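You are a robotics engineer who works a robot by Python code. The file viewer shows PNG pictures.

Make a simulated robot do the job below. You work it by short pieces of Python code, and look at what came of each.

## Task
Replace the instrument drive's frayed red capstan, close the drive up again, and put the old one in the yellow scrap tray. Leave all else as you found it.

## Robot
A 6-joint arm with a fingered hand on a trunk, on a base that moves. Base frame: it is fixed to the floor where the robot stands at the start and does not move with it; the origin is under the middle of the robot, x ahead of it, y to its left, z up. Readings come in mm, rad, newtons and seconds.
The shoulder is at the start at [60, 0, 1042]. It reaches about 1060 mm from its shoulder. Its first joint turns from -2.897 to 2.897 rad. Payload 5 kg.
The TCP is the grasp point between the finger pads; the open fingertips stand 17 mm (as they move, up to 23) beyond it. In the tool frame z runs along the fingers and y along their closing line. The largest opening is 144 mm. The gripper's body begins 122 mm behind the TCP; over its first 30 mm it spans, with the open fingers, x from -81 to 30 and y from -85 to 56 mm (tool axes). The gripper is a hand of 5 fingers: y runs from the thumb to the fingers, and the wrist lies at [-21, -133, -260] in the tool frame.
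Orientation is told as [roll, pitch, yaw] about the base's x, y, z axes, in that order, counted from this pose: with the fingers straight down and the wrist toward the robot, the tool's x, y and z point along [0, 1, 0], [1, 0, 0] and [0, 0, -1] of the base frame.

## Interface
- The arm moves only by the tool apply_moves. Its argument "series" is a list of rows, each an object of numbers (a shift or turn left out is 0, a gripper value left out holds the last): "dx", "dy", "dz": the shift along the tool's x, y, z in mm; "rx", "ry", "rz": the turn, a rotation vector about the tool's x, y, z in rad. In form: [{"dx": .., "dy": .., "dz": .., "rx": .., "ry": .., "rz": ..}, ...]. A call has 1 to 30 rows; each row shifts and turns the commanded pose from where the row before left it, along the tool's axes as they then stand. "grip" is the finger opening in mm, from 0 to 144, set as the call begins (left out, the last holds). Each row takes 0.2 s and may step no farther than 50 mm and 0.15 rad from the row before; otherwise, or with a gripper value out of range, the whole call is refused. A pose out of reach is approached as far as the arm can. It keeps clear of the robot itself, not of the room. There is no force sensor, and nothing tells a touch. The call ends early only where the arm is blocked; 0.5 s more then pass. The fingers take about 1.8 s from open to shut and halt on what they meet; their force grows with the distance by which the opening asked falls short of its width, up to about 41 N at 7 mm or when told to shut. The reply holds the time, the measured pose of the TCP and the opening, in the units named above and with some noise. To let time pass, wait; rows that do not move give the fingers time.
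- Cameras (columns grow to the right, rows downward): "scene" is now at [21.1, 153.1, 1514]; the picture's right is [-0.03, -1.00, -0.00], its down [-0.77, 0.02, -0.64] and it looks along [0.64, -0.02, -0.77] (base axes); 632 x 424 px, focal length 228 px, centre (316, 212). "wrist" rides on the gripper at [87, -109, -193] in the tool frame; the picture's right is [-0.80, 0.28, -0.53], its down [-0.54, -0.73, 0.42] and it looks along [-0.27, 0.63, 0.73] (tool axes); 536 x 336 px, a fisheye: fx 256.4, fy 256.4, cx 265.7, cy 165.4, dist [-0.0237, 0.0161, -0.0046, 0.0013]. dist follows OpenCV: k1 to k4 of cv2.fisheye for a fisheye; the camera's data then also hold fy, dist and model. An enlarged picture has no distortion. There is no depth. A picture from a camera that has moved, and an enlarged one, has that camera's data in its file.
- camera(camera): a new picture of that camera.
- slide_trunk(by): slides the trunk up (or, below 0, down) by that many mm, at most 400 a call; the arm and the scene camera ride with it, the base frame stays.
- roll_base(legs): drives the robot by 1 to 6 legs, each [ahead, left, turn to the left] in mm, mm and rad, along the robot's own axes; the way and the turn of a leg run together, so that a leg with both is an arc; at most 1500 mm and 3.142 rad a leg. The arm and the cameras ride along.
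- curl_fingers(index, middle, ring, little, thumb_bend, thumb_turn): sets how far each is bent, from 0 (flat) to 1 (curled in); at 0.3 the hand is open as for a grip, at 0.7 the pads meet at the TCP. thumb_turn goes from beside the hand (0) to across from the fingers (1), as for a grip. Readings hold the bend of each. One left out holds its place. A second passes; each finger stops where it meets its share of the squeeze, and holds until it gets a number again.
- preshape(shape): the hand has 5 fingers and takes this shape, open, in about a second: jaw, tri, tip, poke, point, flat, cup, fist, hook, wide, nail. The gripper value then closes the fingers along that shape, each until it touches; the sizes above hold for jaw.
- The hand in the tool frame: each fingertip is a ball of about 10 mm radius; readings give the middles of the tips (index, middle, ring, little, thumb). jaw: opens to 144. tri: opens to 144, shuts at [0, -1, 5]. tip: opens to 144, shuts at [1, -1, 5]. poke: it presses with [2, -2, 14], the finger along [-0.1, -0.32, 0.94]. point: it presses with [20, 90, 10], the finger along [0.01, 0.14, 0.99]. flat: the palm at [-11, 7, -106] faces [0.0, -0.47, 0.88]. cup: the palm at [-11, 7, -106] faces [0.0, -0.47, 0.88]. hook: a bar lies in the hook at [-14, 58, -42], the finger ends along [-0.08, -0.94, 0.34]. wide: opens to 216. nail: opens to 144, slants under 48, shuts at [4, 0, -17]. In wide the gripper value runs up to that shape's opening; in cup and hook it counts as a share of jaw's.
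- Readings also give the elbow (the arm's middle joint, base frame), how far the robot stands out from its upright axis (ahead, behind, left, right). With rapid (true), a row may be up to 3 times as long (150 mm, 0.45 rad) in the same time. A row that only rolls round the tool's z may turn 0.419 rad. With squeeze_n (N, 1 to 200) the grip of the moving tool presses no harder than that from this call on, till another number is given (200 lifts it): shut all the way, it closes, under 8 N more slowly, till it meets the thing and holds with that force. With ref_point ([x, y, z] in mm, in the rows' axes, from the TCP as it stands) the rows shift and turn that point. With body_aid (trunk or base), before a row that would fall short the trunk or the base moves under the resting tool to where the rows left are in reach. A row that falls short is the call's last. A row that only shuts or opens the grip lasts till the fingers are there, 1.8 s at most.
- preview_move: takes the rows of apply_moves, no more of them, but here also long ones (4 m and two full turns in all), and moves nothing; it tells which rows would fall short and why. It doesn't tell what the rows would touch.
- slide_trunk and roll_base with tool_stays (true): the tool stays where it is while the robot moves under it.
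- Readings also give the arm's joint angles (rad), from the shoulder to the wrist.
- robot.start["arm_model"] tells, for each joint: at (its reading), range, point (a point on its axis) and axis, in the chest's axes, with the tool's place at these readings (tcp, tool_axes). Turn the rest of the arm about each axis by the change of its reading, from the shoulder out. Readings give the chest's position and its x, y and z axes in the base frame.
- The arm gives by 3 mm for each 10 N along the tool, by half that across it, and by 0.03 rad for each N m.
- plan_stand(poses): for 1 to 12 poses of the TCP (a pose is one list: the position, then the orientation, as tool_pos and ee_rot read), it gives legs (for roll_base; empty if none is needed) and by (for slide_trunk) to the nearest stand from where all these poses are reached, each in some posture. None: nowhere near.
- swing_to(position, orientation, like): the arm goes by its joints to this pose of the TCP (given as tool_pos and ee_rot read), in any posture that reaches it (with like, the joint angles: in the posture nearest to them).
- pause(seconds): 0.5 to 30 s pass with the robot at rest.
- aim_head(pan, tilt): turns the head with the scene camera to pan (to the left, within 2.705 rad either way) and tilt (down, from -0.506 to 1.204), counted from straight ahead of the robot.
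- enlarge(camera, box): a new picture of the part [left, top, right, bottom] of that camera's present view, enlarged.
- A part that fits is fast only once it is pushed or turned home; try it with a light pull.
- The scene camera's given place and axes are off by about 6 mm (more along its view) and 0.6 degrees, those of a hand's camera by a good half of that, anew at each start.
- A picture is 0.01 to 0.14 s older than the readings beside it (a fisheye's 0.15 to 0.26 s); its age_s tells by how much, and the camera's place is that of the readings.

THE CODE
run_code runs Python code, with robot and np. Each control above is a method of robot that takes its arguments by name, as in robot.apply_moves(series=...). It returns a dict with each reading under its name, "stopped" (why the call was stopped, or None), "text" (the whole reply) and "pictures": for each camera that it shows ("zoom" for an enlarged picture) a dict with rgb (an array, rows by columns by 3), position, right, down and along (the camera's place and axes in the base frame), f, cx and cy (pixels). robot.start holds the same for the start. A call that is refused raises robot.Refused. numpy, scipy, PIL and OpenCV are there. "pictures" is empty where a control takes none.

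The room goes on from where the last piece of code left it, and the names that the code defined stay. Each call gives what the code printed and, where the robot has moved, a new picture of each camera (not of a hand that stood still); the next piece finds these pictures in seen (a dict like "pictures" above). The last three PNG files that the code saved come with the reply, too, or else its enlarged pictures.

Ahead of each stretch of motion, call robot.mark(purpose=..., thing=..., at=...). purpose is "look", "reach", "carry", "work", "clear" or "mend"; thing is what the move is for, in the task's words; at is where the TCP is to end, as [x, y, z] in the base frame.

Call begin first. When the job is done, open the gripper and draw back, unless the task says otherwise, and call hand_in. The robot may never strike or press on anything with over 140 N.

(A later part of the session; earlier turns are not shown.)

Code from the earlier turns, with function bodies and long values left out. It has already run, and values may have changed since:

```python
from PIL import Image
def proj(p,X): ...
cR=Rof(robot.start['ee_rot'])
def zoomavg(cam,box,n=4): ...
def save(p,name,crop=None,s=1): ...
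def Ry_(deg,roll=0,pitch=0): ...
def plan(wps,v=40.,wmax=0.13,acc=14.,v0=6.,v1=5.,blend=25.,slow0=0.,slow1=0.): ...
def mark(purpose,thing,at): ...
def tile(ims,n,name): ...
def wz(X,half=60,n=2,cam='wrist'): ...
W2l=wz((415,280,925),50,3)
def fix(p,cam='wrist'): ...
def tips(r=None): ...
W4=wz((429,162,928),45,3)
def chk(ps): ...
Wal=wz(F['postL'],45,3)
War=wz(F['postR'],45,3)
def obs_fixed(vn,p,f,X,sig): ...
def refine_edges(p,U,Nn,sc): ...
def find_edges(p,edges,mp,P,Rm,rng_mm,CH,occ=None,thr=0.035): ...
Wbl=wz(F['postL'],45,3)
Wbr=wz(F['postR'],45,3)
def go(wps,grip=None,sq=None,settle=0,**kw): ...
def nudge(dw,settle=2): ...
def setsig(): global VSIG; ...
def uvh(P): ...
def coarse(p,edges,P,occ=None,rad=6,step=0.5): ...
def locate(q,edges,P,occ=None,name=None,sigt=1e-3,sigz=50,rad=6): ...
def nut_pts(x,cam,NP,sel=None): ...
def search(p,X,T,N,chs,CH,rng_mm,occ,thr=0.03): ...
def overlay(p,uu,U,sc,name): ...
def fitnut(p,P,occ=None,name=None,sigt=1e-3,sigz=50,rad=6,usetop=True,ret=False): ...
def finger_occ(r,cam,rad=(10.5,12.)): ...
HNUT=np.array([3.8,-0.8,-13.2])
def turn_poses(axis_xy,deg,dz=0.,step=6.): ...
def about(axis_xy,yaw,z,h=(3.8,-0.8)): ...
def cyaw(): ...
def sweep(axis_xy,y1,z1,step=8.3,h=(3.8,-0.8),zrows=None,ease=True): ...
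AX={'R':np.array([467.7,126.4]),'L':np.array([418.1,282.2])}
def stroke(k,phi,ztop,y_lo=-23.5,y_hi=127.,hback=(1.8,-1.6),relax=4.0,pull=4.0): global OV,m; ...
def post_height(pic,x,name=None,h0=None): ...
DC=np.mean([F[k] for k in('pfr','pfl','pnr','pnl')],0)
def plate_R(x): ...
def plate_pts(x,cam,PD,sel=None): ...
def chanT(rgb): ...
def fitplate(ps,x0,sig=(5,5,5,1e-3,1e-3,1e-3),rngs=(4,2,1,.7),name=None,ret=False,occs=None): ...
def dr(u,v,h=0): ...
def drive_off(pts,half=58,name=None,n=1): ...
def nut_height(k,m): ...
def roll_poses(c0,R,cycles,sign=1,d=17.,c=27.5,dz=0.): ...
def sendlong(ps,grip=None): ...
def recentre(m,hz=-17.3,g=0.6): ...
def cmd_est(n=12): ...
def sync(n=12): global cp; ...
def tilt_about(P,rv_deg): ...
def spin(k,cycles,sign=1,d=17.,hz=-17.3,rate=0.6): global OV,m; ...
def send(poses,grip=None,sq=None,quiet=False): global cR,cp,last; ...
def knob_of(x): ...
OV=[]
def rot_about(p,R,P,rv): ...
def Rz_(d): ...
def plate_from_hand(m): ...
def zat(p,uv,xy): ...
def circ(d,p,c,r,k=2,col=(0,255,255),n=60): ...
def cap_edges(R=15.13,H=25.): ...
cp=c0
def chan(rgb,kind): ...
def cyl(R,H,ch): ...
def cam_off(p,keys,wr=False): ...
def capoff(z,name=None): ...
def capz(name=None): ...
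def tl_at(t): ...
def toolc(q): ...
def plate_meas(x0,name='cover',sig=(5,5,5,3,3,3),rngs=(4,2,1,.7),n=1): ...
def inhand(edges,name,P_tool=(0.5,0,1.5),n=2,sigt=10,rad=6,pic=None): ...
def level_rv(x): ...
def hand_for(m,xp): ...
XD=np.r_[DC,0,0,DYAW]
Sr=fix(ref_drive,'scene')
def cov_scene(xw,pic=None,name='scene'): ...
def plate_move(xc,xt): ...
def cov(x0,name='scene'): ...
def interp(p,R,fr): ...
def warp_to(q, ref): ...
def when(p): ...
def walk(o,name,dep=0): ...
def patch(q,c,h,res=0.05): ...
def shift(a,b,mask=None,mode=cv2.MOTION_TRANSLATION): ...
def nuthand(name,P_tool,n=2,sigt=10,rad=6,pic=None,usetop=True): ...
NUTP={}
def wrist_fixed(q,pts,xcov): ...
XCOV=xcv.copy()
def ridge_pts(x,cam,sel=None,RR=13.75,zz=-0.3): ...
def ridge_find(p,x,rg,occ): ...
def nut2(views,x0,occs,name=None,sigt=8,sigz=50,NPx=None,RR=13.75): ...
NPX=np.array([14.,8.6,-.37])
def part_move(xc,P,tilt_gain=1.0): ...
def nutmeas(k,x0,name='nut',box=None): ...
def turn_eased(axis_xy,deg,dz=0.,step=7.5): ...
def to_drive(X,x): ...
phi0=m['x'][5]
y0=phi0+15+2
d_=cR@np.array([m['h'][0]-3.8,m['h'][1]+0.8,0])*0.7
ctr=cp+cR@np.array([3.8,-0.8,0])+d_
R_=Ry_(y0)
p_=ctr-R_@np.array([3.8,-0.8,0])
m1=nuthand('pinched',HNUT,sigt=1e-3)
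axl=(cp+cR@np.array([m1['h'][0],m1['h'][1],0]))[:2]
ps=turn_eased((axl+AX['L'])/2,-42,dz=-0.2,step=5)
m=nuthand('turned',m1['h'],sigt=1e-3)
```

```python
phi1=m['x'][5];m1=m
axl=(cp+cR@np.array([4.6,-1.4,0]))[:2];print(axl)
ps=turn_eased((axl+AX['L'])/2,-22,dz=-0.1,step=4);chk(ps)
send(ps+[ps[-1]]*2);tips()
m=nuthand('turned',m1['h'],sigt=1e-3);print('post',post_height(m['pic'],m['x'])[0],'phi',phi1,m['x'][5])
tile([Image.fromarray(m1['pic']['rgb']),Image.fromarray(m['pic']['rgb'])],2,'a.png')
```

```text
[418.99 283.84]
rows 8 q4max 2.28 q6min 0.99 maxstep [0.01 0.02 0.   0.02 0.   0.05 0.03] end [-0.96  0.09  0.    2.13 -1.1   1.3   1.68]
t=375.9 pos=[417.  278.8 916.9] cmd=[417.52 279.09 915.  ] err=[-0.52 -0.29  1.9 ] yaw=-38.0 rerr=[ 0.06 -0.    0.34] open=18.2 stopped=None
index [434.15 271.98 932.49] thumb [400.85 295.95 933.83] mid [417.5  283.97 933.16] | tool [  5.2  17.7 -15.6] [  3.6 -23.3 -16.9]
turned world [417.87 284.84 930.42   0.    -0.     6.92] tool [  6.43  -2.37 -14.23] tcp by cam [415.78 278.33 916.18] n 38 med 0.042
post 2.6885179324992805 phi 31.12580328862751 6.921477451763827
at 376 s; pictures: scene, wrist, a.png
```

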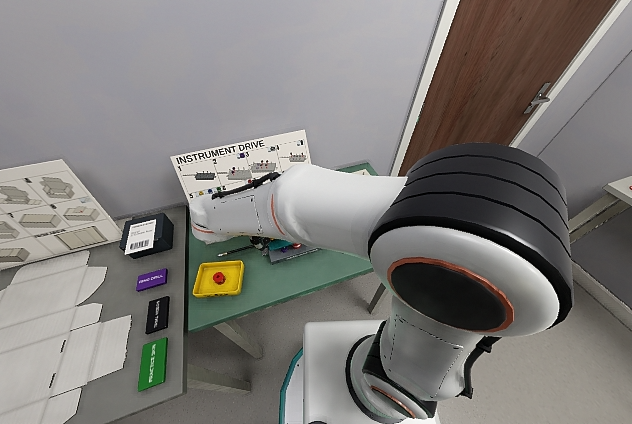

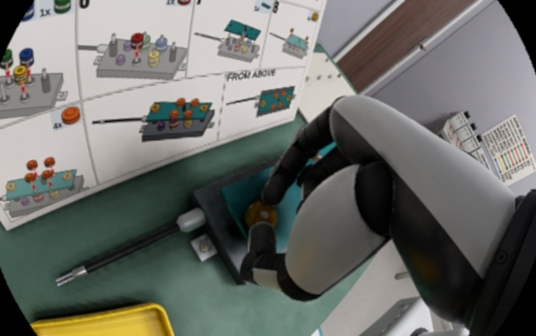

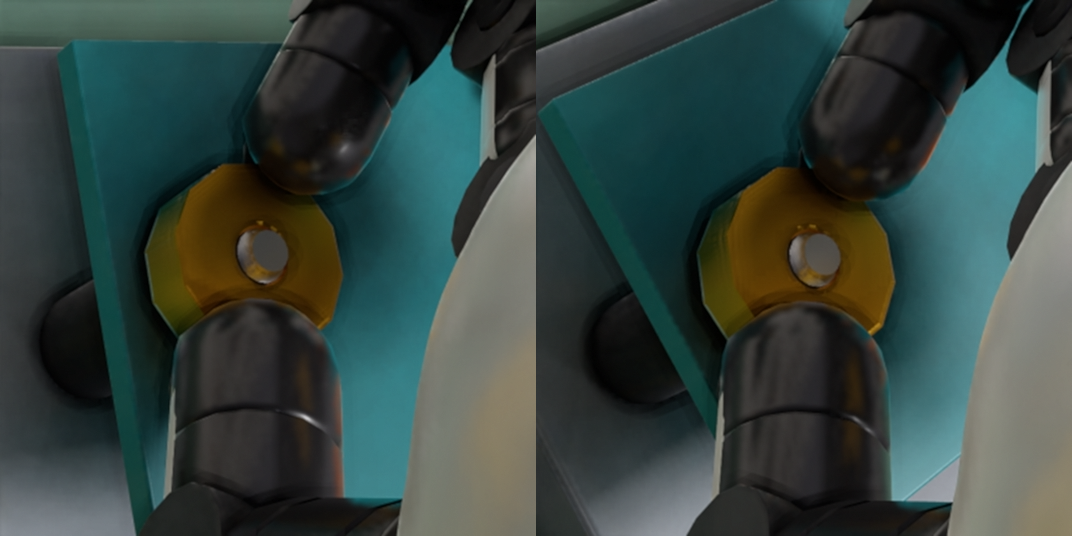

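```python
OV.clear()
for nm,p,k in (('Wal',Wal,'L'),('Wbl',Wbl,'L'),('War',War,'R'),('Wbr',Wbr,'R'),('W2l',W2l,'L'),('W4',W4,'R')):
    try:
        x,info=fitnut(fix(p),np.r_[AX[k],928.5],None,None,1e-3,sigz=1.0,rad=4)
        print(nm,x,info,'post',post_height(p,x,nm))
    except Exception as e: print(nm,'fail',e)
print('now',post_height(m['pic'],m['x'],'now'))
tile(OV,4,'c.png')
for k in 'LR':
    x,info=fitnut(Sr,np.r_[AX[k],928.5],None,None,1e-3,sigz=.01,rad=3,usetop=False);print('ref scene',k,x,info,nut2([Sr],x,[None],NPx=NPX,RR=13.55,sigz=.01,sigt=.01))
```

```text
Wal [415.67 284.93 928.6    0.    -0.    17.81] {'n': 64, 'med': np.float64(0.03564504565457438)} post (np.float64(2.405801147323473), np.float64(0.029717213644805743))
Wbl [418.14 282.21 928.19  -0.    -0.    17.84] {'n': 64, 'med': np.float64(0.03672273193734045)} post (np.float64(2.477879793732427), np.float64(0.043593681435200614))
War [464.63 128.98 928.61   0.    -0.   -12.36] {'n': 45, 'med': np.float64(0.04830206756108135)} post (np.float64(2.619645051298903), np.float64(0.011262060627689684))
Wbr [466.92 126.33 928.98   0.     0.   -12.36] {'n': 46, 'med': np.float64(0.05902669799697678)} post (np.float64(2.6242942527085233), np.float64(0.02044829264332224))
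W2l [418.1  281.71 928.23  -0.    -0.   -12.47] {'n': 48, 'med': np.float64(0.03790280831293315)} post (np.float64(1.4497897329857778), np.float64(0.022169965712511196))
W4 [468.84 126.83 929.     0.     0.    15.95] {'n': 29, 'med': np.float64(0.08509667215770092)} post (np.float64(2.64959277771095), np.float64(0.15059306465694305))
now (np.float64(2.6885179324992805), np.float64(0.07404325890988914))
ref scene L [417.94 282.19 928.5    0.    -0.    17.19] {'n': 48, 'med': np.float64(0.03357904197622953)} (array([418.18, 282.27, 928.5 ,  -0.  ,   0.  ,  17.49]), {'n': [48, 19], 'med': np.float64(0.086)})
ref scene R [467.54 126.21 928.5    0.    -0.    17.28] {'n': 47, 'med': np.float64(0.03774644263777608)} (array([467.79, 126.19, 928.5 ,   0.  ,   0.  ,  18.88]), {'n': [47, 20], 'med': np.float64(0.094)})
at 376 s; pictures: c.png
```

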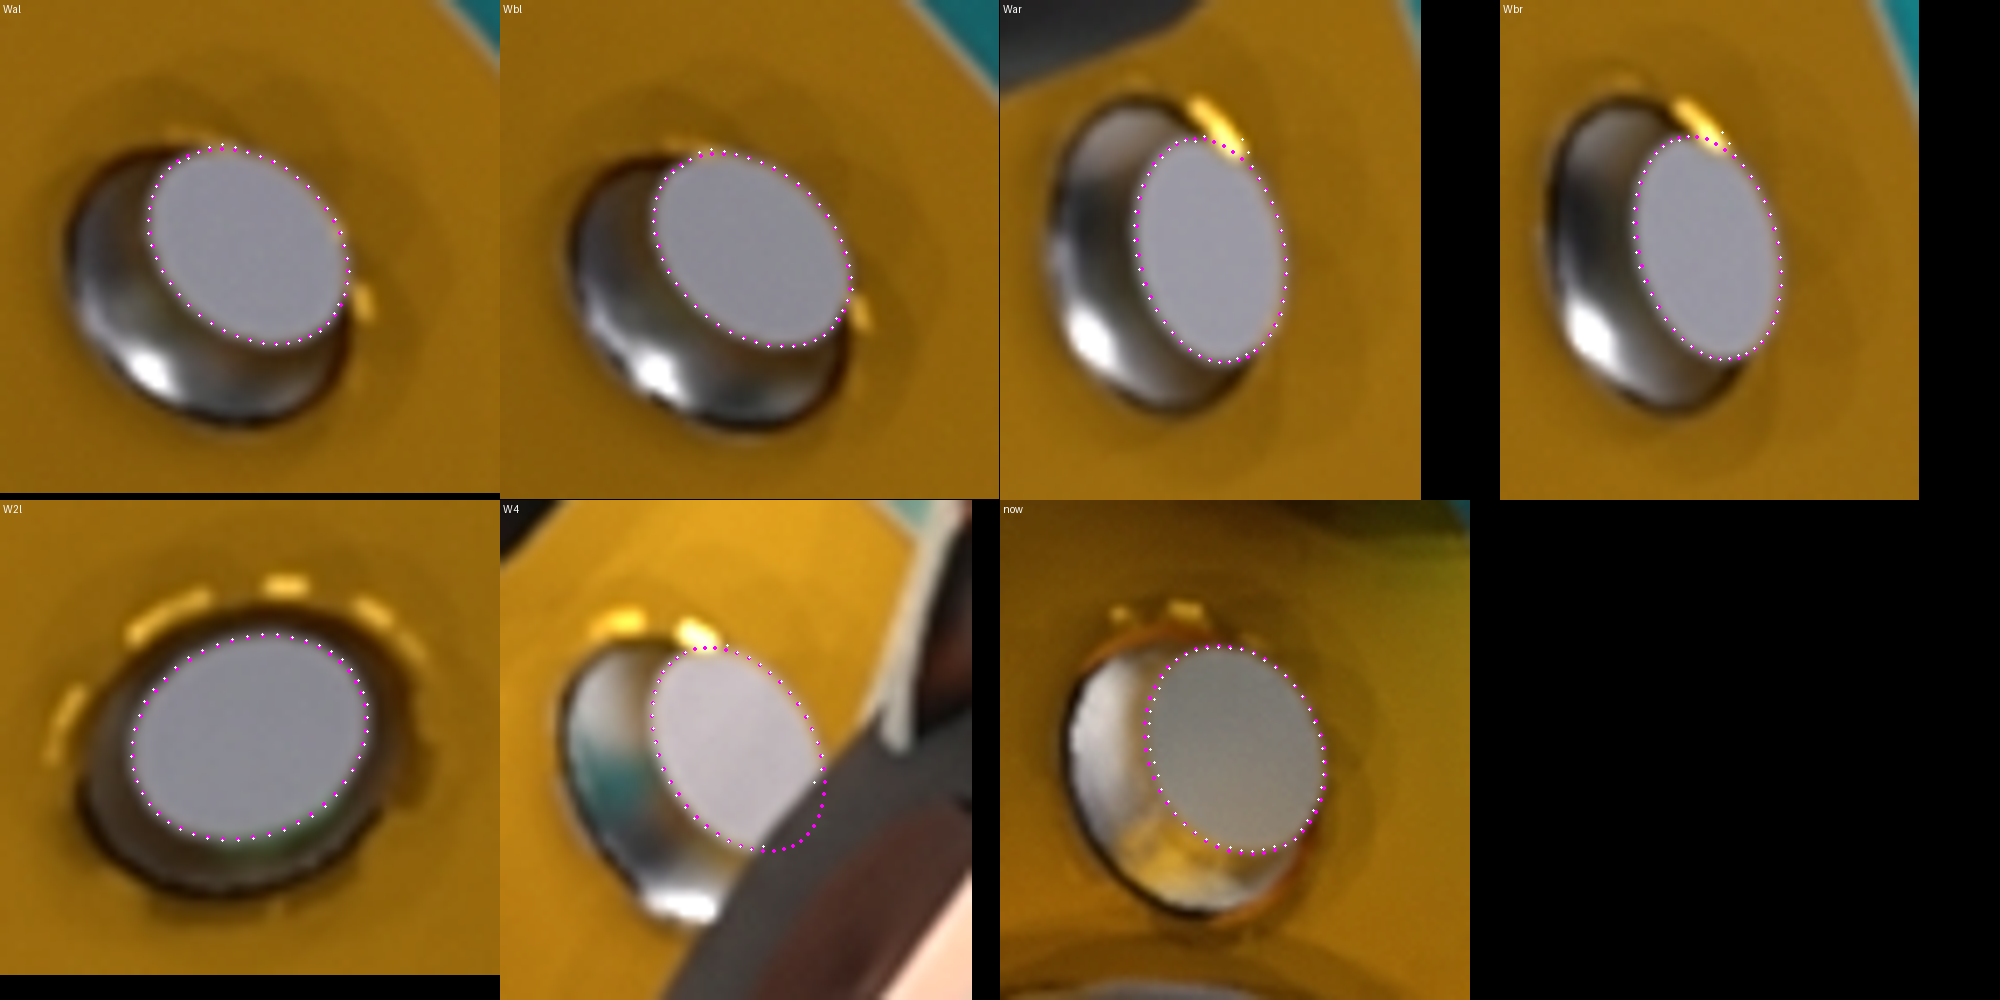

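```python
phi0=m['x'][5]
y0=phi0+15+30
ps=[(cp+[0,0,0.8],cR)]*2+sweep(AX['L']+np.array([0.3,1.0]),y0,915.6,zrows=2,h=(3.3,-0.8),step=8);chk(ps)
send(ps+[ps[-1]]*2,grip=38);tips();sync()
OV.clear();m0=nuthand('open',HNUT,sigt=1e-3);print('post',post_height(m0['pic'],m0['x'])[0]);save(m0['pic'],'a.png')
```

```text
rows 16 q4max 2.42 q6min 0.30 maxstep [0.05 0.04 0.   0.05 0.42 0.12 0.54] end [-0.5  -0.13  0.    2.37  0.58  0.44 -1.09]
t=380.7 pos=[422.6 280.6 915.8] cmd=[421.5  281.82 915.6 ] err=[ 1.1  -1.22  0.2 ] yaw=52.0 rerr=[-0.3  -0.01  0.05] open=39.0 stopped=None
index [438.71 305.66 931.67] thumb [400.67 257.85 933.82] mid [419.69 281.75 932.74] | tool [  2.7  29.6 -16. ] [  3.2 -31.5 -17.9]
  sync [ 0.08  0.28 -0.34]
open world [418.56 282.82 928.19  -0.     0.     7.33] tool [  4.79   1.6  -12.49] tcp by cam [421.35 278.54 915.72] n 59 med 0.037
post 2.5230297632489282
at 381 s; pictures: scene, wrist, a.png
```

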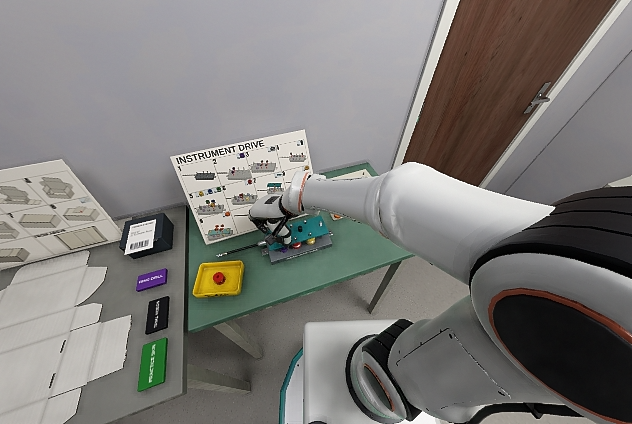

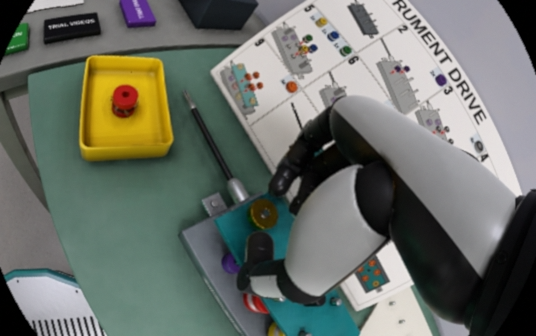

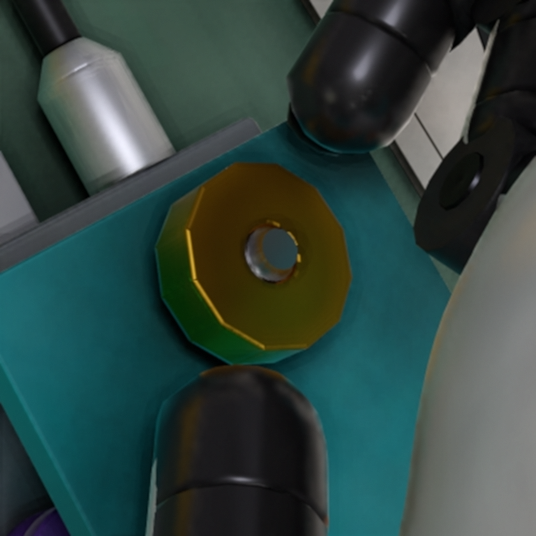

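```python
d_=cR@np.array([m0['h'][0]-4.2,m0['h'][1]+0.5,0])*0.7
send([(cp+d_,cR)],quiet=True)
send([(cp,cR)],grip=0,sq=24);tips()
OV.clear();m1=nuthand('pinched',HNUT,sigt=1e-3)
axl=(cp+cR@np.array([m1['h'][0],m1['h'][1],0]))[:2];print(axl,AX['L'])
ps=turn_eased((axl+AX['L'])/2,-40,dz=-0.2,step=4.5);chk(ps)
send(ps+[ps[-1]]*2);tips()
m=nuthand('turned',m1['h'],sigt=1e-3);print('post',post_height(m['pic'],m['x'])[0],'phi',m0['x'][5],m1['x'][5],m['x'][5])
tile([Image.fromarray(m1['pic']['rgb']),Image.fromarray(m['pic']['rgb'])],2,'a.png')
```

```text
t=383.0 pos=[422.7 282.8 915.9] cmd=[422.2  283.53 915.26] err=[ 0.5  -0.73  0.64] yaw=52.0 rerr=[-0.3  -0.01  0.05] open=18.4 stopped=None
index [430.35 300.12 930.01] thumb [405.26 265.3  933.09] mid [417.81 282.71 931.55] | tool [  4.6  18.3 -14.2] [  2.9 -24.6 -17.1]
pinched world [417.55 283.83 928.39   0.     0.     7.24] tool [  4.1   -0.76 -11.39] tcp by cam [421.25 281.84 917.01] n 41 med 0.033
[418.5  285.46] [418.1 282.2]
rows 11 q4max 2.41 q6min 0.30 maxstep [0.03 0.01 0.   0.01 0.25 0.06 0.33] end [-0.78 -0.15  0.    2.39 -0.94  0.54  1.08]
t=386.1 pos=[421.2 281.  918.5] cmd=[421.1  281.13 915.06] err=[ 0.1  -0.13  3.44] yaw=12.1 rerr=[ 0.14 -0.21  0.22] open=17.4 stopped=None
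index [438.07 289.31 932.78] thumb [398.3  277.77 936.01] mid [418.18 283.54 934.4 ] | tool [  4.6  18.3 -14.2] [  1.7 -23.  -17.6]
turned world [418.04 284.52 928.05   0.     0.    29.81] tool [  3.26  -1.19 -10.4 ] tcp by cam [419.92 281.62 917.65] n 39 med 0.053
post 2.5953752834103625 phi 7.3341436191400895 7.242924533026481 29.814714133790986
at 386 s; pictures: scene, wrist, a.png
```

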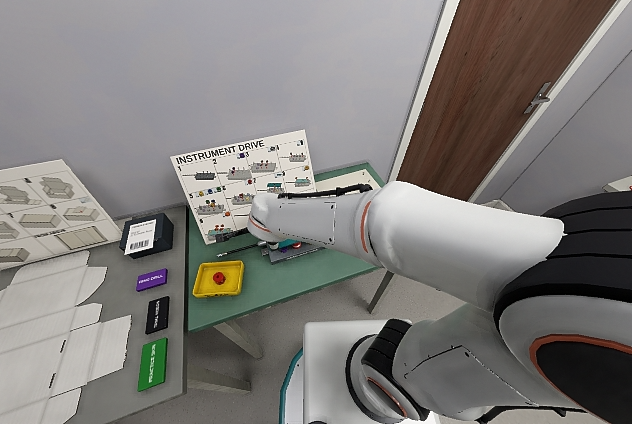

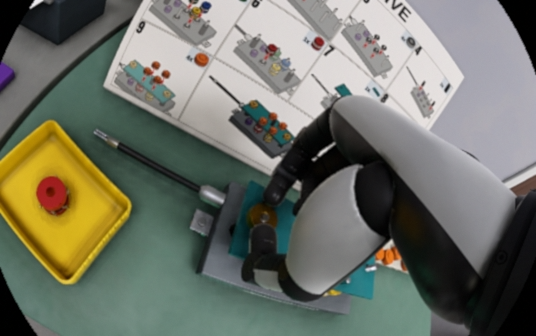

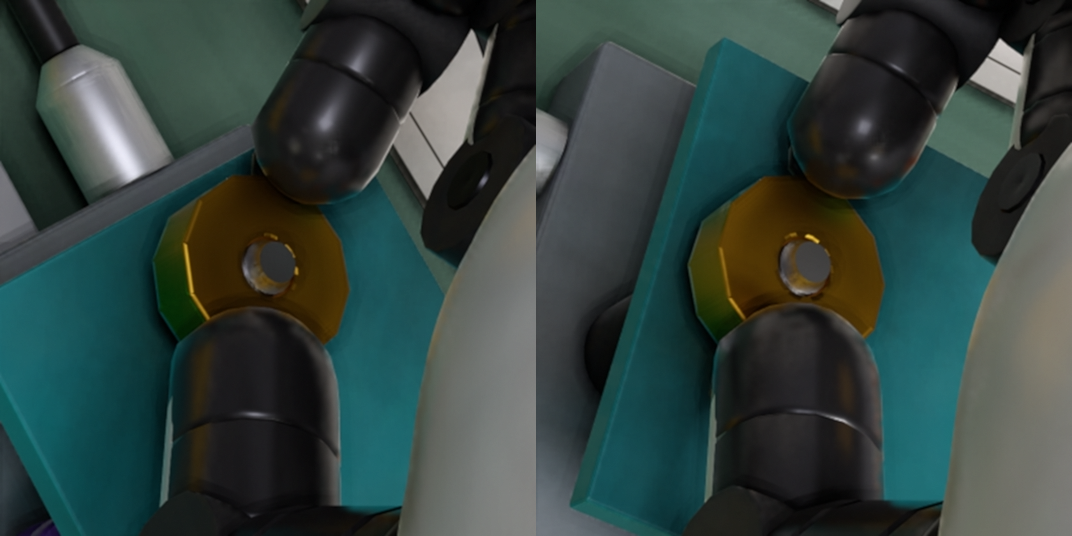

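```python
m1=m
axl=(cp+cR@np.array([m1['h'][0],m1['h'][1],0]))[:2];print(axl,AX['L'])
ps=turn_eased((axl+AX['L'])/2,-48,dz=0.8,step=5.5);chk(ps)
send(ps+[ps[-1]]*2);tips()
m=nuthand('turned',m1['h'],sigt=1e-3);print('post',post_height(m['pic'],m['x'])[0],'phi',m1['x'][5],m['x'][5])
tile([Image.fromarray(m1['pic']['rgb']),Image.fromarray(m['pic']['rgb'])],2,'a.png')
```

```text
[419.26 284.07] [418.1 282.2]
rows 11 q4max 2.40 q6min 0.55 maxstep [0.03 0.03 0.   0.03 0.04 0.09 0.09] end [-0.96  0.08  0.    2.14 -1.1   1.27  1.66]
t=389.0 pos=[419.  279.4 918.4] cmd=[418.87 280.01 915.86] err=[ 0.13 -0.61  2.54] yaw=-35.2 rerr=[ 0.01 -0.17  0.85] open=17.3 stopped=None
index [437.11 273.55 934.65] thumb [399.27 291.58 936.65] mid [418.19 282.56 935.65] | tool [  5.7  18.2 -16.2] [ -1.4 -23.1 -18.3]
turned world [417.86 285.55 931.1    0.    -0.    -1.2 ] tool [  3.54  -2.65 -12.76] tcp by cam [418.02 281.14 918.34] n 37 med 0.049
post 2.7304215066548068 phi 29.814714133790986 -1.2027493380641188
at 389 s; pictures: scene, wrist, a.png
```

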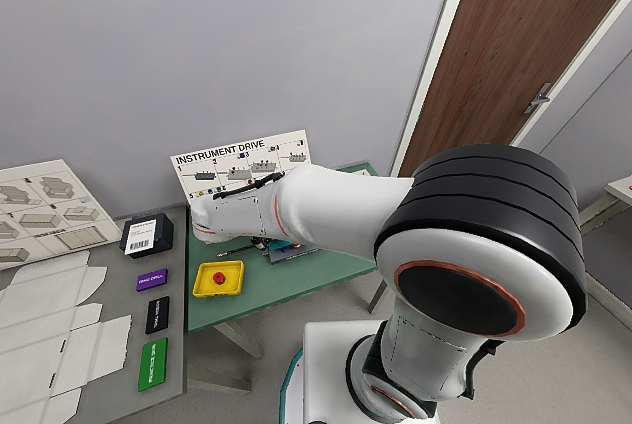

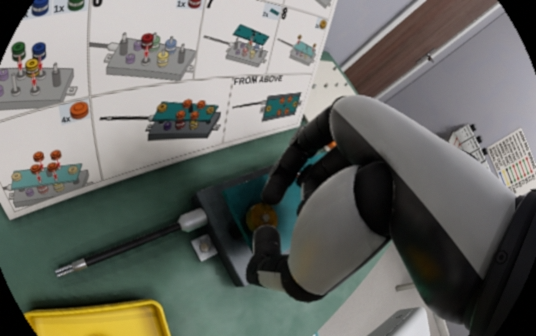

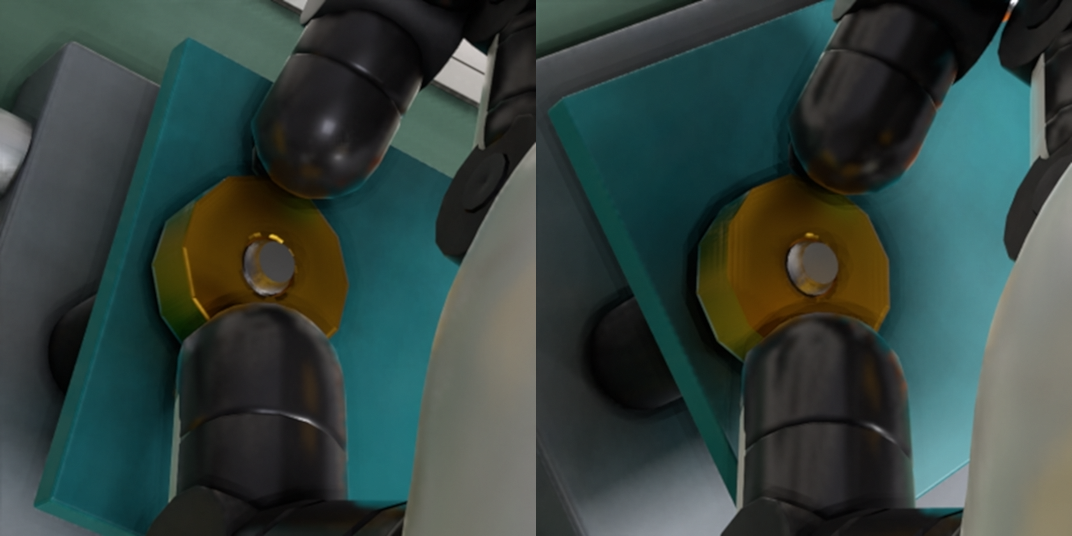

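```python
YB=42
G_=NUTP['R'][:3]-Ry_(YB)@HNUT+[0.3,1.0,0]
mark('clear','left brass nut',cp+[0,0,40])
c0=cp.copy();pre=[(c0+[0,0,1],Rz_(1)@cR),(c0+[0,0,2],Rz_(1)@cR)]
cp=c0+[0,0,2]
ps=plan([(c0+[0,0,42],cR),([500,110,962],Ry_(5)),([G_[0],G_[1],915],Ry_(YB)),(G_+[0,0,1.0],Ry_(YB))],v=40,wmax=0.11,v0=6,slow0=6,v1=4,slow1=8,blend=25);cp=c0
chk(pre+ps);print(np.array([p for p,R in ps]).round(0).tolist())
k=next(i for i,(p,R) in enumerate(ps) if p[2]>940)+1
send(pre+ps[:k],grip=38,quiet=True)
mark('reach','right brass nut',G_)
send(ps[k:]+[ps[-1]]*2);tips()
OV.clear();m=nuthand('nutR',HNUT+[0,0,1.0],sigt=1e-3);save(m['pic'],'a.png')
Sx=fix(zoomavg('scene',[246,218,294,250],5),'scene');save(Sx,'b.png',s=1.5)
x,info=fitnut(Sx,np.r_[AX['L'],928.5],None,None,1e-3,sigz=.01,rad=3,usetop=False);print('L scene',x,info)
```

```text
rows 22 q4max 2.37 q6min 0.45 maxstep [0.14 0.11 0.   0.11 0.4  0.15 0.57] end [ 0.38  0.35  0.    1.94  0.67  0.88 -1.99]
[[419.0, 280.0, 924.0], [419.0, 280.0, 936.0], [421.0, 275.0, 955.0], [432.0, 252.0, 959.0], [444.0, 227.0, 959.0], [456.0, 201.0, 960.0], [469.0, 176.0, 960.0], [481.0, 150.0, 961.0], [493.0, 125.0, 962.0], [507.0, 97.0, 958.0], [525.0, 66.0, 951.0], [542.0, 35.0, 943.0], [559.0, 4.0, 935.0], [576.0, -27.0, 927.0], [593.0, -58.0, 919.0], [603.0, -75.0, 900.0], [603.0, -76.0, 878.0], [603.0, -76.0, 869.0], [603.0, -76.0, 865.0], [603.0, -76.0, 861.0]]
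t=395.3 pos=[605.8 -75.9 861.6] cmd=[603.11 -75.69 860.72] err=[ 2.69 -0.21  0.88] yaw=42.1 rerr=[0.04 0.27 0.05] open=38.0 stopped=None
index [626.87 -54.55 877.02] thumb [581.54 -95.06 880.2 ] mid [604.21 -74.8  878.61] | tool [  1.8  29.9 -15.5] [  2.1 -30.9 -18.5]
nutR world [600.89 -73.85 872.58  -0.     0.    -2.03] tool [  5.02  -1.9  -11.75] tcp by cam [605.6  -76.29 860.81] n 50 med 0.046
L scene [417.96 282.26 928.5    0.    -0.    -0.4 ] {'n': 48, 'med': np.float64(0.023807646428053237)}
at 395 s; pictures: scene, wrist, a.png, b.png
```

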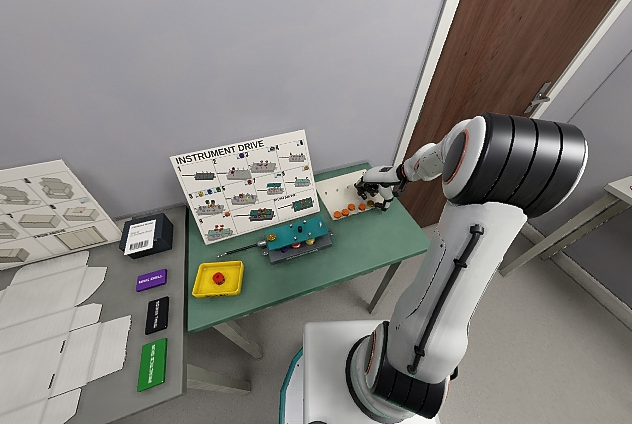

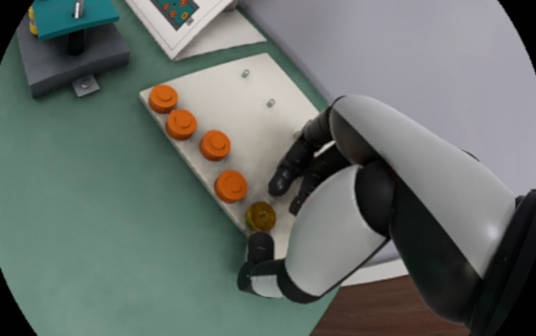

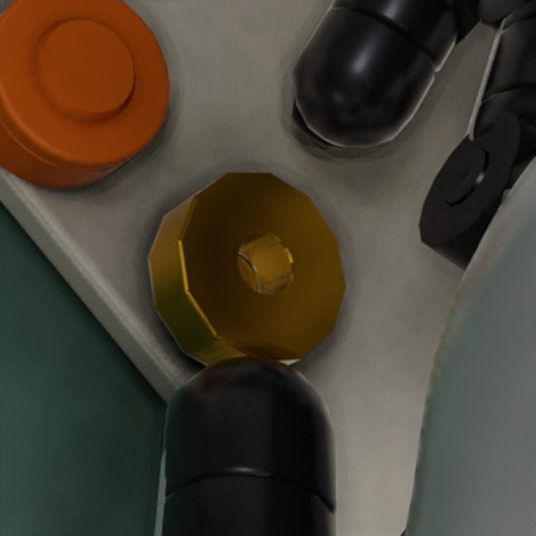

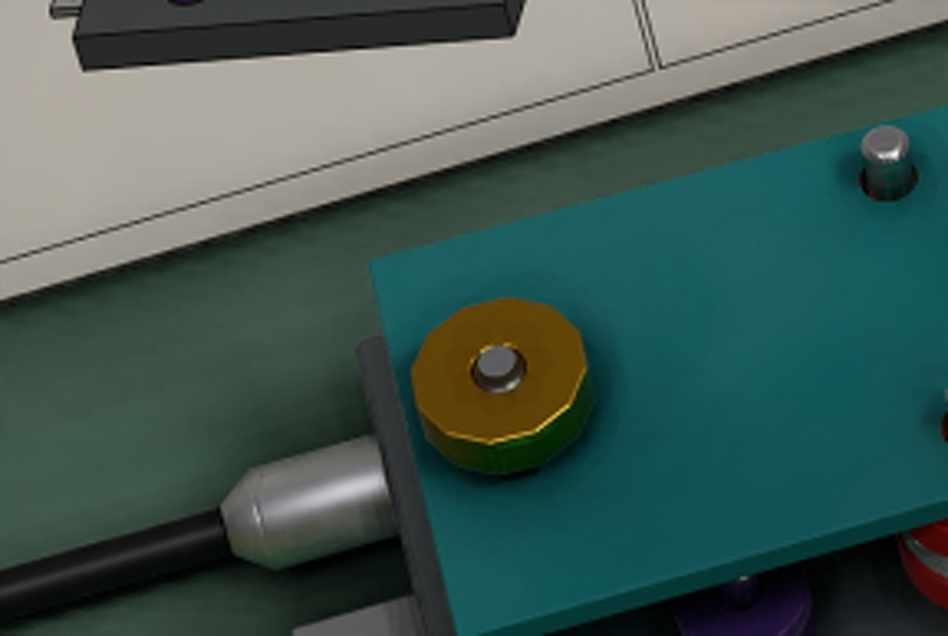

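```python
sync()
d_=m['h']-np.array([3.8,-0.8,-13.6])
tgt=cp+cR@(d_*[0.8,0.8,0.9])
send([(tgt,cR)]*2,quiet=True)
send([(tgt,cR)],grip=0,sq=13);tips()
YS=118
send([(cp+[0,0,z],cR) for z in (3,9,18,26,26)],quiet=True) if False else None
G_,R2_=about(AX['R'],YS,937.5,h=(3.3,-1.5))
mark('carry','right brass nut',about(AX['R'],YS,922)[0])
ps=plan([(cp+[0,0,45],cR),([530,35,955],Ry_(82)),(G_+[0,0,18],R2_),(G_,R2_)],v=42,v0=5,slow0=4,v1=4,slow1=4,blend=20);chk(ps)
send(ps+[ps[-1]]*2);tips()
OV.clear();m=nutmeas('R',np.r_[AX['R'],948.]);tile(OV,2,'c.png')
```

```text
sync [1.21 0.45 0.41]
t=397.5 pos=[602.7 -76.  859.7] cmd=[602.98 -75.1  859.42] err=[-0.28 -0.9   0.28] yaw=42.1 rerr=[0.04 0.27 0.05] open=18.2 stopped=None
index [613.18 -60.97 875.66] thumb [582.99 -90.65 877.88] mid [598.09 -75.81 876.77] | tool [  4.2  17.8 -16. ] [  2.4 -24.5 -18.1]
rows 16 q4max 1.94 q6min 0.88 maxstep [0.05 0.04 0.   0.02 0.05 0.09 0.09] end [-0.04  0.24  0.    1.88  0.09  1.65 -2.73]
t=401.3 pos=[468.4 128.9 938. ] cmd=[469.87 129.3  937.51] err=[-1.47 -0.4   0.49] yaw=118.2 rerr=[-0.05  0.29  0.28] open=18.2 stopped=None
index [456.37 142.61 954.06] thumb [477.96 106.19 956.06] mid [467.17 124.4  955.06] | tool [  4.2  17.8 -16. ] [  2.4 -24.5 -18.1]
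  wrist off [ 0.3   0.46  1.    0.01  0.1  -0.77] [38  2 63 21]
  wrist [468.44 125.39 950.07   4.18   0.61  16.5 ] {'n': [30, 11], 'med': np.float64(0.036)}
nut [468.35 125.81 949.56   3.92  -0.74  15.88] off [ 0.65 -0.59] top over cover 35.13 in hand [  2.83  -2.11 -11.65] {'n': [29, 8, 11, 12], 'med': np.float64(0.049)}
at 401 s; pictures: scene, wrist, b.png, a.png, c.png
```

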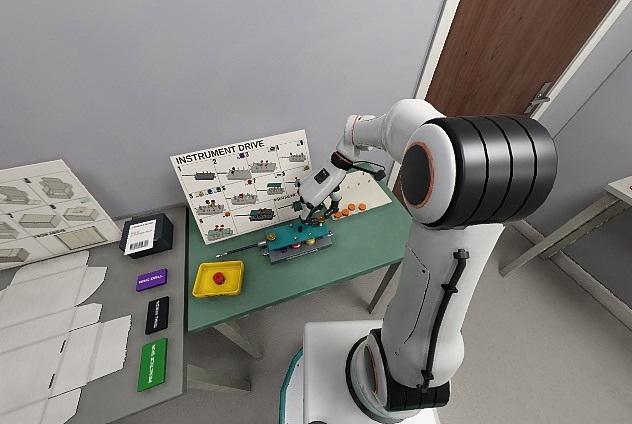

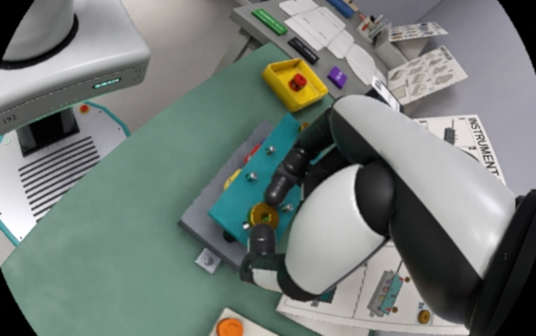

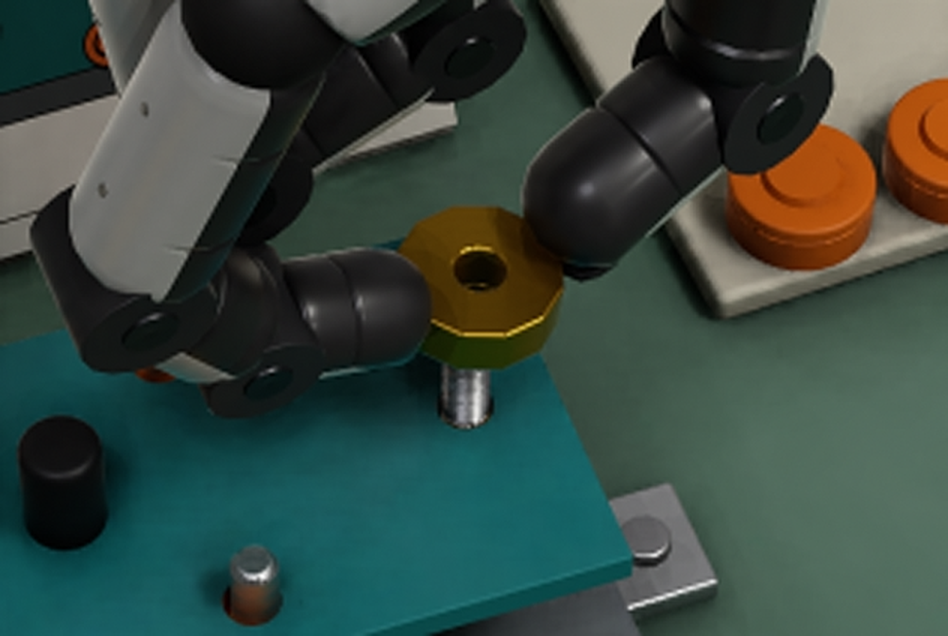

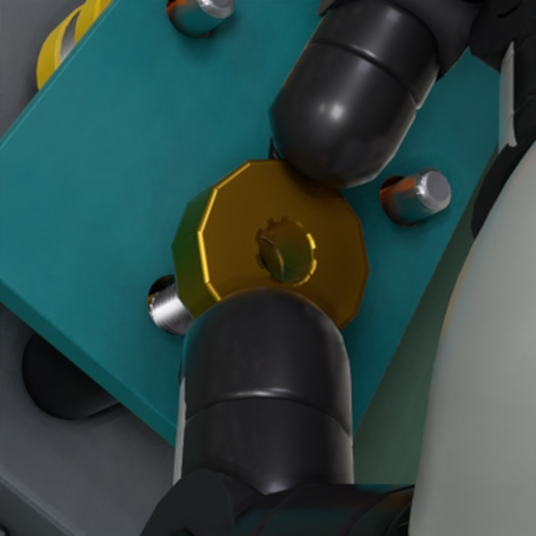

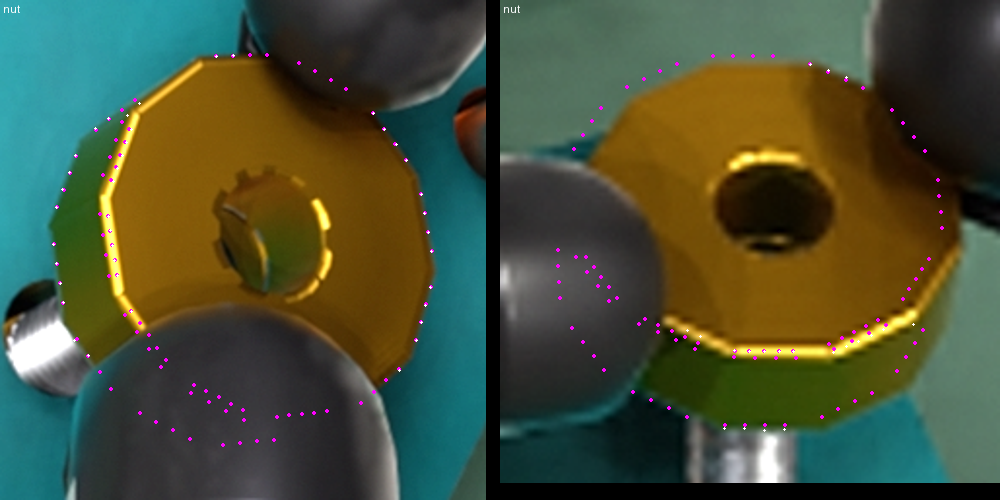

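```python
Sc2=fix(zoomavg('scene',[256,208,346,268],3),'scene')
xcv,i_=fitplate([Sc2],XD,sig=(5,5,.01,1e-3,1e-3,3),occs=[finger_occ(last,Sc2['position'])]);print(xcv,i_,'before',XCOV);XCOV=xcv.copy()
def nutmeas(k,x0,name='nut'):
    sg=1 if k=='L' else -1
    p=wz(np.array(x0[:3])+[0,0,-4],42,2);Wf=wrist_fixed(fix(p),[dr(0,sg*70),dr(0,sg*10)],XCOV)
    u,v=proj(fix(robot.camera(camera='scene')['pictures']['scene'],'scene'),x0[:3]);u,v=int(round(u)),int(round(v))
    Sx=fix(zoomavg('scene',[u-24,v-14,u+24,v+18],3),'scene')
    ow,os_=finger_occ(last,Wf['position']),finger_occ(last,Sx['position'])
    xw,i_=fitnut(Wf,x0[:3],ow,None,1e-3,sigz=1.5,rad=4)
    xw,iw=nut2([Wf],xw,[ow],None,NPx=NPX,RR=13.55,sigz=3);print('  wrist',xw,iw)
    x,i_=xw,iw
    try:
        xs,i_=fitnut(Sx,xw[:3],os_,None,1e-3,sigz=.05,rad=4,usetop=False);xs[3:5]=xw[3:5]
        xs,i_=nut2([Sx],xs,[os_],None,NPx=NPX,RR=13.55,sigz=.05);print('  scene',xs,i_)
        x,i_=nut2([Wf,Sx],np.r_[(xw[:5]+xs[:5])/2,xw[5]],[ow,os_],name,NPx=NPX,RR=13.55,sigz=3)
    except Exception as e: print('scene fail',e)
    tp,tR=toolc(fix(p));h=tR.T@(nut2([fix(p)],fitnut(fix(p),x0[:3],ow,None,1e-3,sigz=1.5,rad=4)[0],[ow],None,NPx=NPX,RR=13.55,sigz=3)[0][:3]-tp)
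    print(name,x,'off',x[:2]-AX[k],'top over cover %.2f'%(x[2]-DC[2]),'in hand',h,i_)
    save(Sx,'b.png',s=1.5);save(p,'a.png');return dict(x=x,xw=xw,h=h,pic=p,W=Wf,S=Sx)
OV.clear();m=nutmeas('R',m['x']);tile(OV,2,'c.png');save(Sc2,'a.png',s=1.5)
```

```text
[442.3  204.57 914.43  -0.    -0.    17.13] {'n': array([29, 24, 50, 14]), 'med': np.float64(0.04142225137964638)} before [443.21 204.7  914.43  -0.     0.    17.64]
  wrist off [ 1.22  0.58  1.01  0.    0.1  -0.26] [38  2 63 21]
  wrist [466.79 125.08 950.05   4.09   0.46  15.84] {'n': [29, 12], 'med': np.float64(0.038)}
  scene [467.56 124.41 950.05   4.16   0.99  15.56] {'n': [33, 17], 'med': np.float64(0.039)}
nut [466.82 124.42 950.97   3.98   1.18  15.48] off [-0.88 -1.98] top over cover 36.54 in hand [  2.82  -2.09 -11.64] {'n': [29, 32, 12, 17], 'med': np.float64(0.059)}
at 401 s; pictures: b.png, c.png, a.png
```

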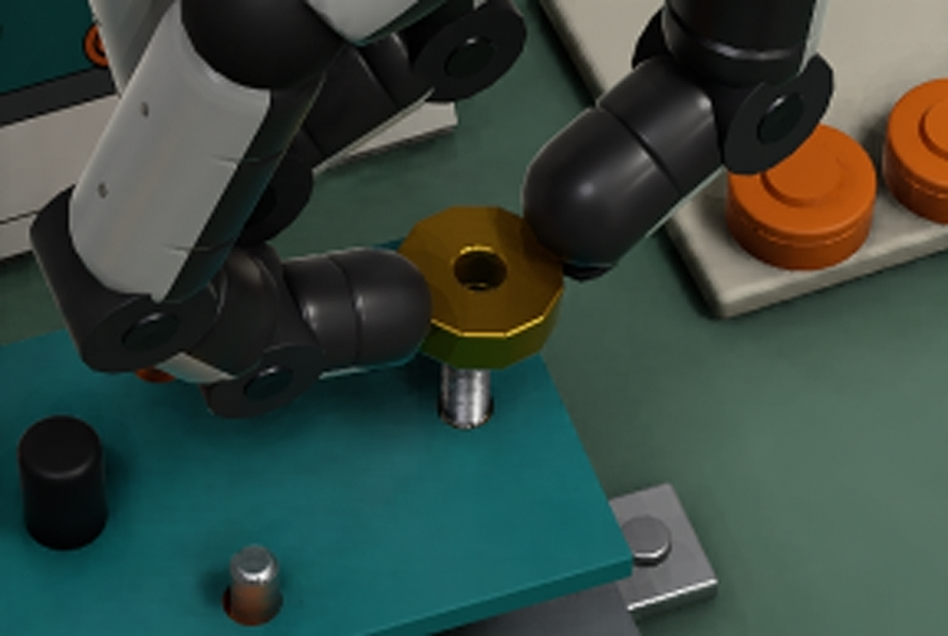

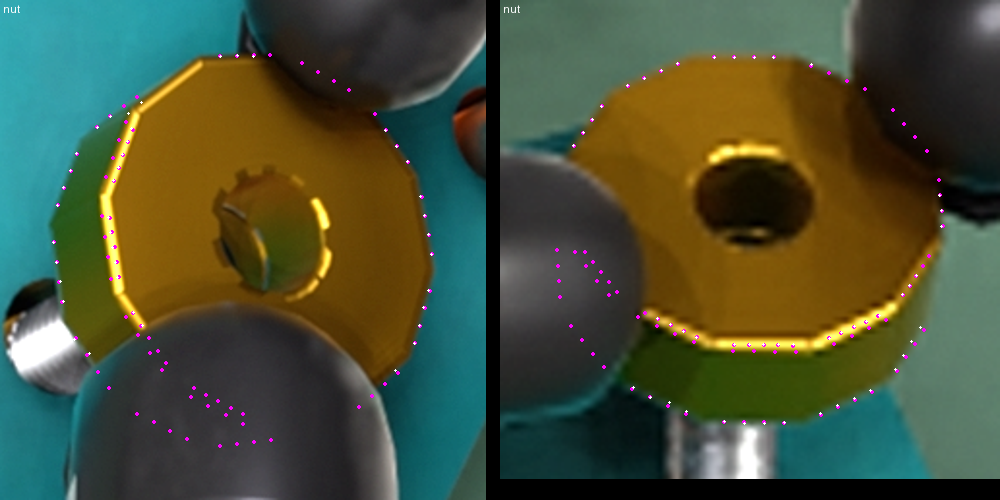

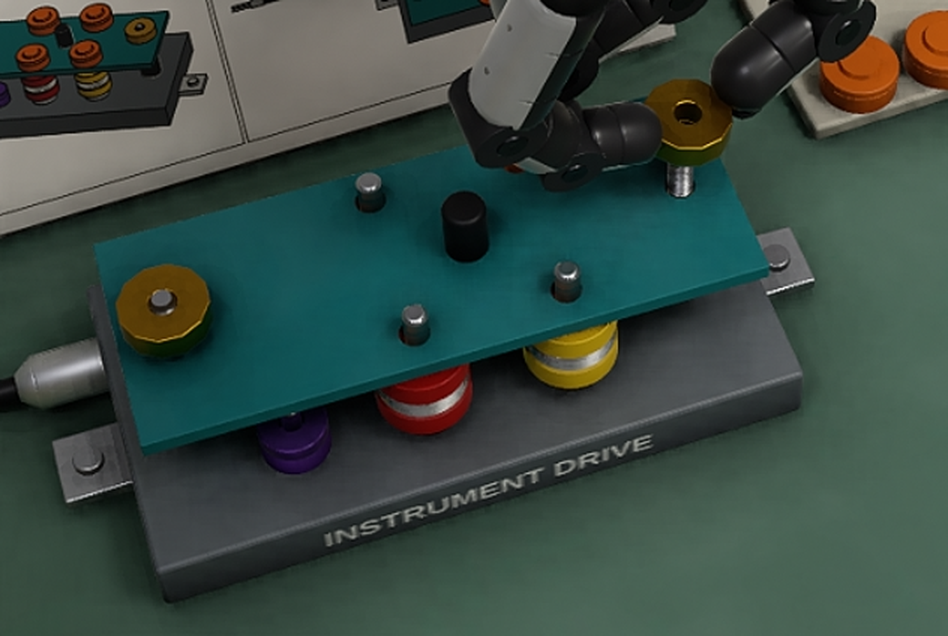

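```python
xn_=np.array([467.2,124.45,950.5,4.1,0.2,20])
p_,R_=part_move(xn_,[*AX['R'],946.8])
send(interp(p_,R_,(.4,.8,1,1,1)));tips()
OV.clear();m=nutmeas('R',np.r_[AX['R'],946.8]);tile(OV,2,'c.png')
```

```text
t=402.6 pos=[469.6 130.7 932.8] cmd=[470.43 130.3  933.49] err=[-0.83  0.4  -0.69] yaw=118.2 rerr=[0.14 0.06 0.23] open=18.2 stopped=None
index [457.46 145.48 947.78] thumb [478.99 109.26 952.45] mid [468.22 127.37 950.12] | tool [  4.2  17.8 -16. ] [  2.4 -24.5 -18.1]
  wrist off [ 0.09  0.56 -0.52 -0.05  0.02 -0.16] [24  0 59 18]
  wrist [468.2  126.91 945.62   0.64   0.09  15.21] {'n': [29, 12], 'med': np.float64(0.04)}
  scene [469.24 125.94 945.62   0.73   0.48  15.27] {'n': [30, 20], 'med': np.float64(0.039)}
nut [468.15 125.99 947.04   0.31   0.64  15.19] off [ 0.45 -0.41] top over cover 32.61 in hand [  2.98  -1.44 -11.41] {'n': [30, 31, 12, 20], 'med': np.float64(0.047)}
at 403 s; pictures: scene, wrist, b.png, a.png, c.png
```

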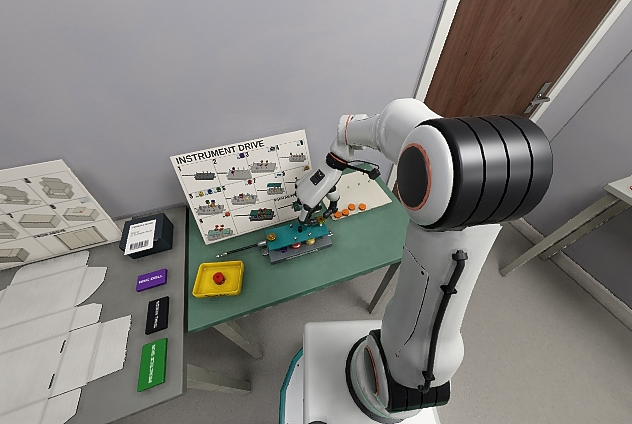

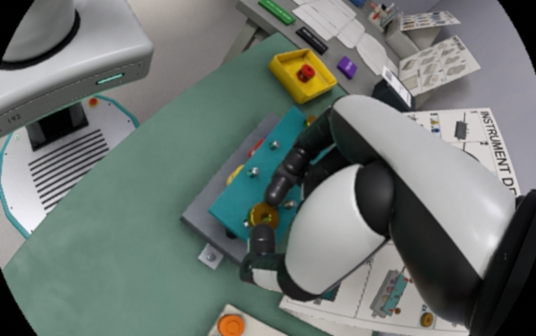

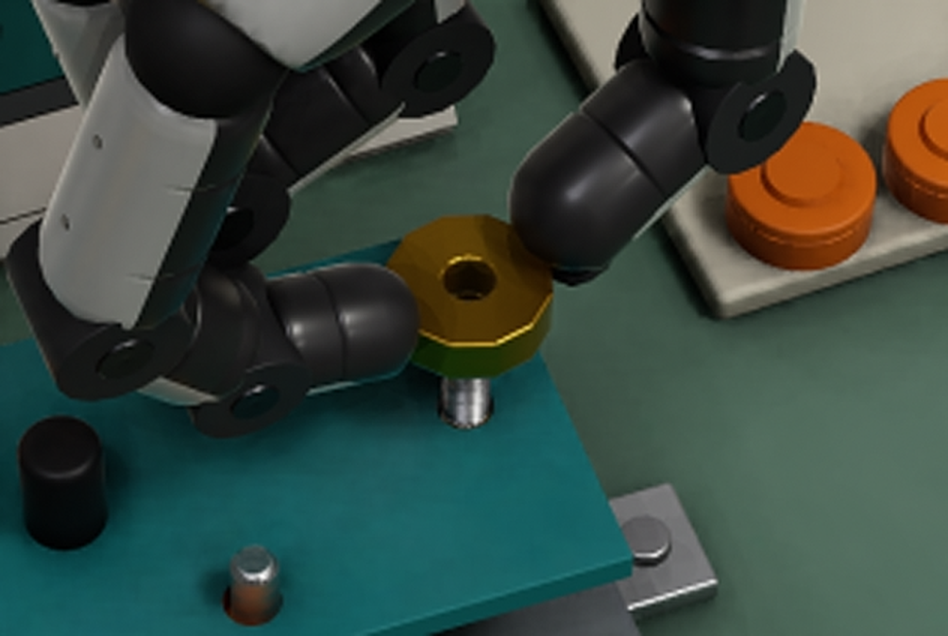

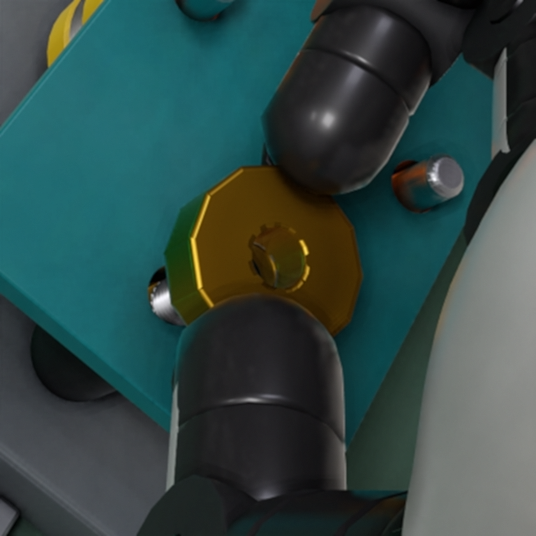

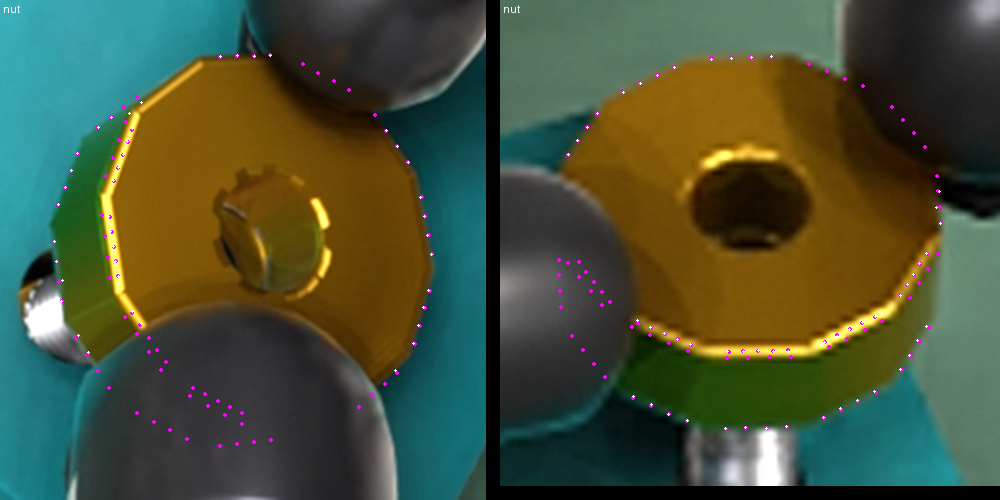

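```python
d_=np.array([-0.5,0.25,0])
send([(cp+d_+[0,0,-z],cR) for z in (0.5,1.8,3.3,5,7,9,11,12.7,13.7,13.7,13.7)]);tips()
OV.clear();m=nutmeas('R',np.r_[AX['R'],933.8]);tile(OV,2,'c.png');print('post',post_height(m['pic'],nuthand('n',m['h'],sigt=1e-3,pic=m['pic'])['x']))
```

```text
t=404.8 pos=[468.9 131.4 920.8] cmd=[469.96 130.52 919.84] err=[-1.06  0.88  0.96] yaw=118.2 rerr=[0.14 0.06 0.23] open=17.7 stopped=None
index [456.76 146.18 935.78] thumb [476.46 109.78 940.45] mid [466.61 127.98 938.12] | tool [  4.2  17.8 -16. ] [  4.1 -23.8 -18.1]
  wrist off [-0.79  1.07  0.41 -0.04  0.07 -0.11] [ 8  0 56 16]
  wrist [467.38 127.29 932.19   0.91   0.32  14.2 ] {'n': [30, 11], 'med': np.float64(0.034)}
  scene [468.8  126.02 932.19  -0.22  -0.26  13.41] {'n': [31, 20], 'med': np.float64(0.028)}
nut [467.27 126.11 934.19  -0.31   0.07  13.66] off [-0.43 -0.29] top over cover 19.76 in hand [  2.99  -1.43 -10.94] {'n': [30, 31, 11, 20], 'med': np.float64(0.048)}
n world [466.29 127.34 934.13  -0.     0.    13.87] tool [  3.65  -2.29 -12.33] tcp by cam [468.46 130.22 921.57] n 40 med 0.038
post (np.float64(-2.709408239517643), np.float64(0.09233566358526688))
at 405 s; pictures: scene, wrist, b.png, a.png, c.png
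```

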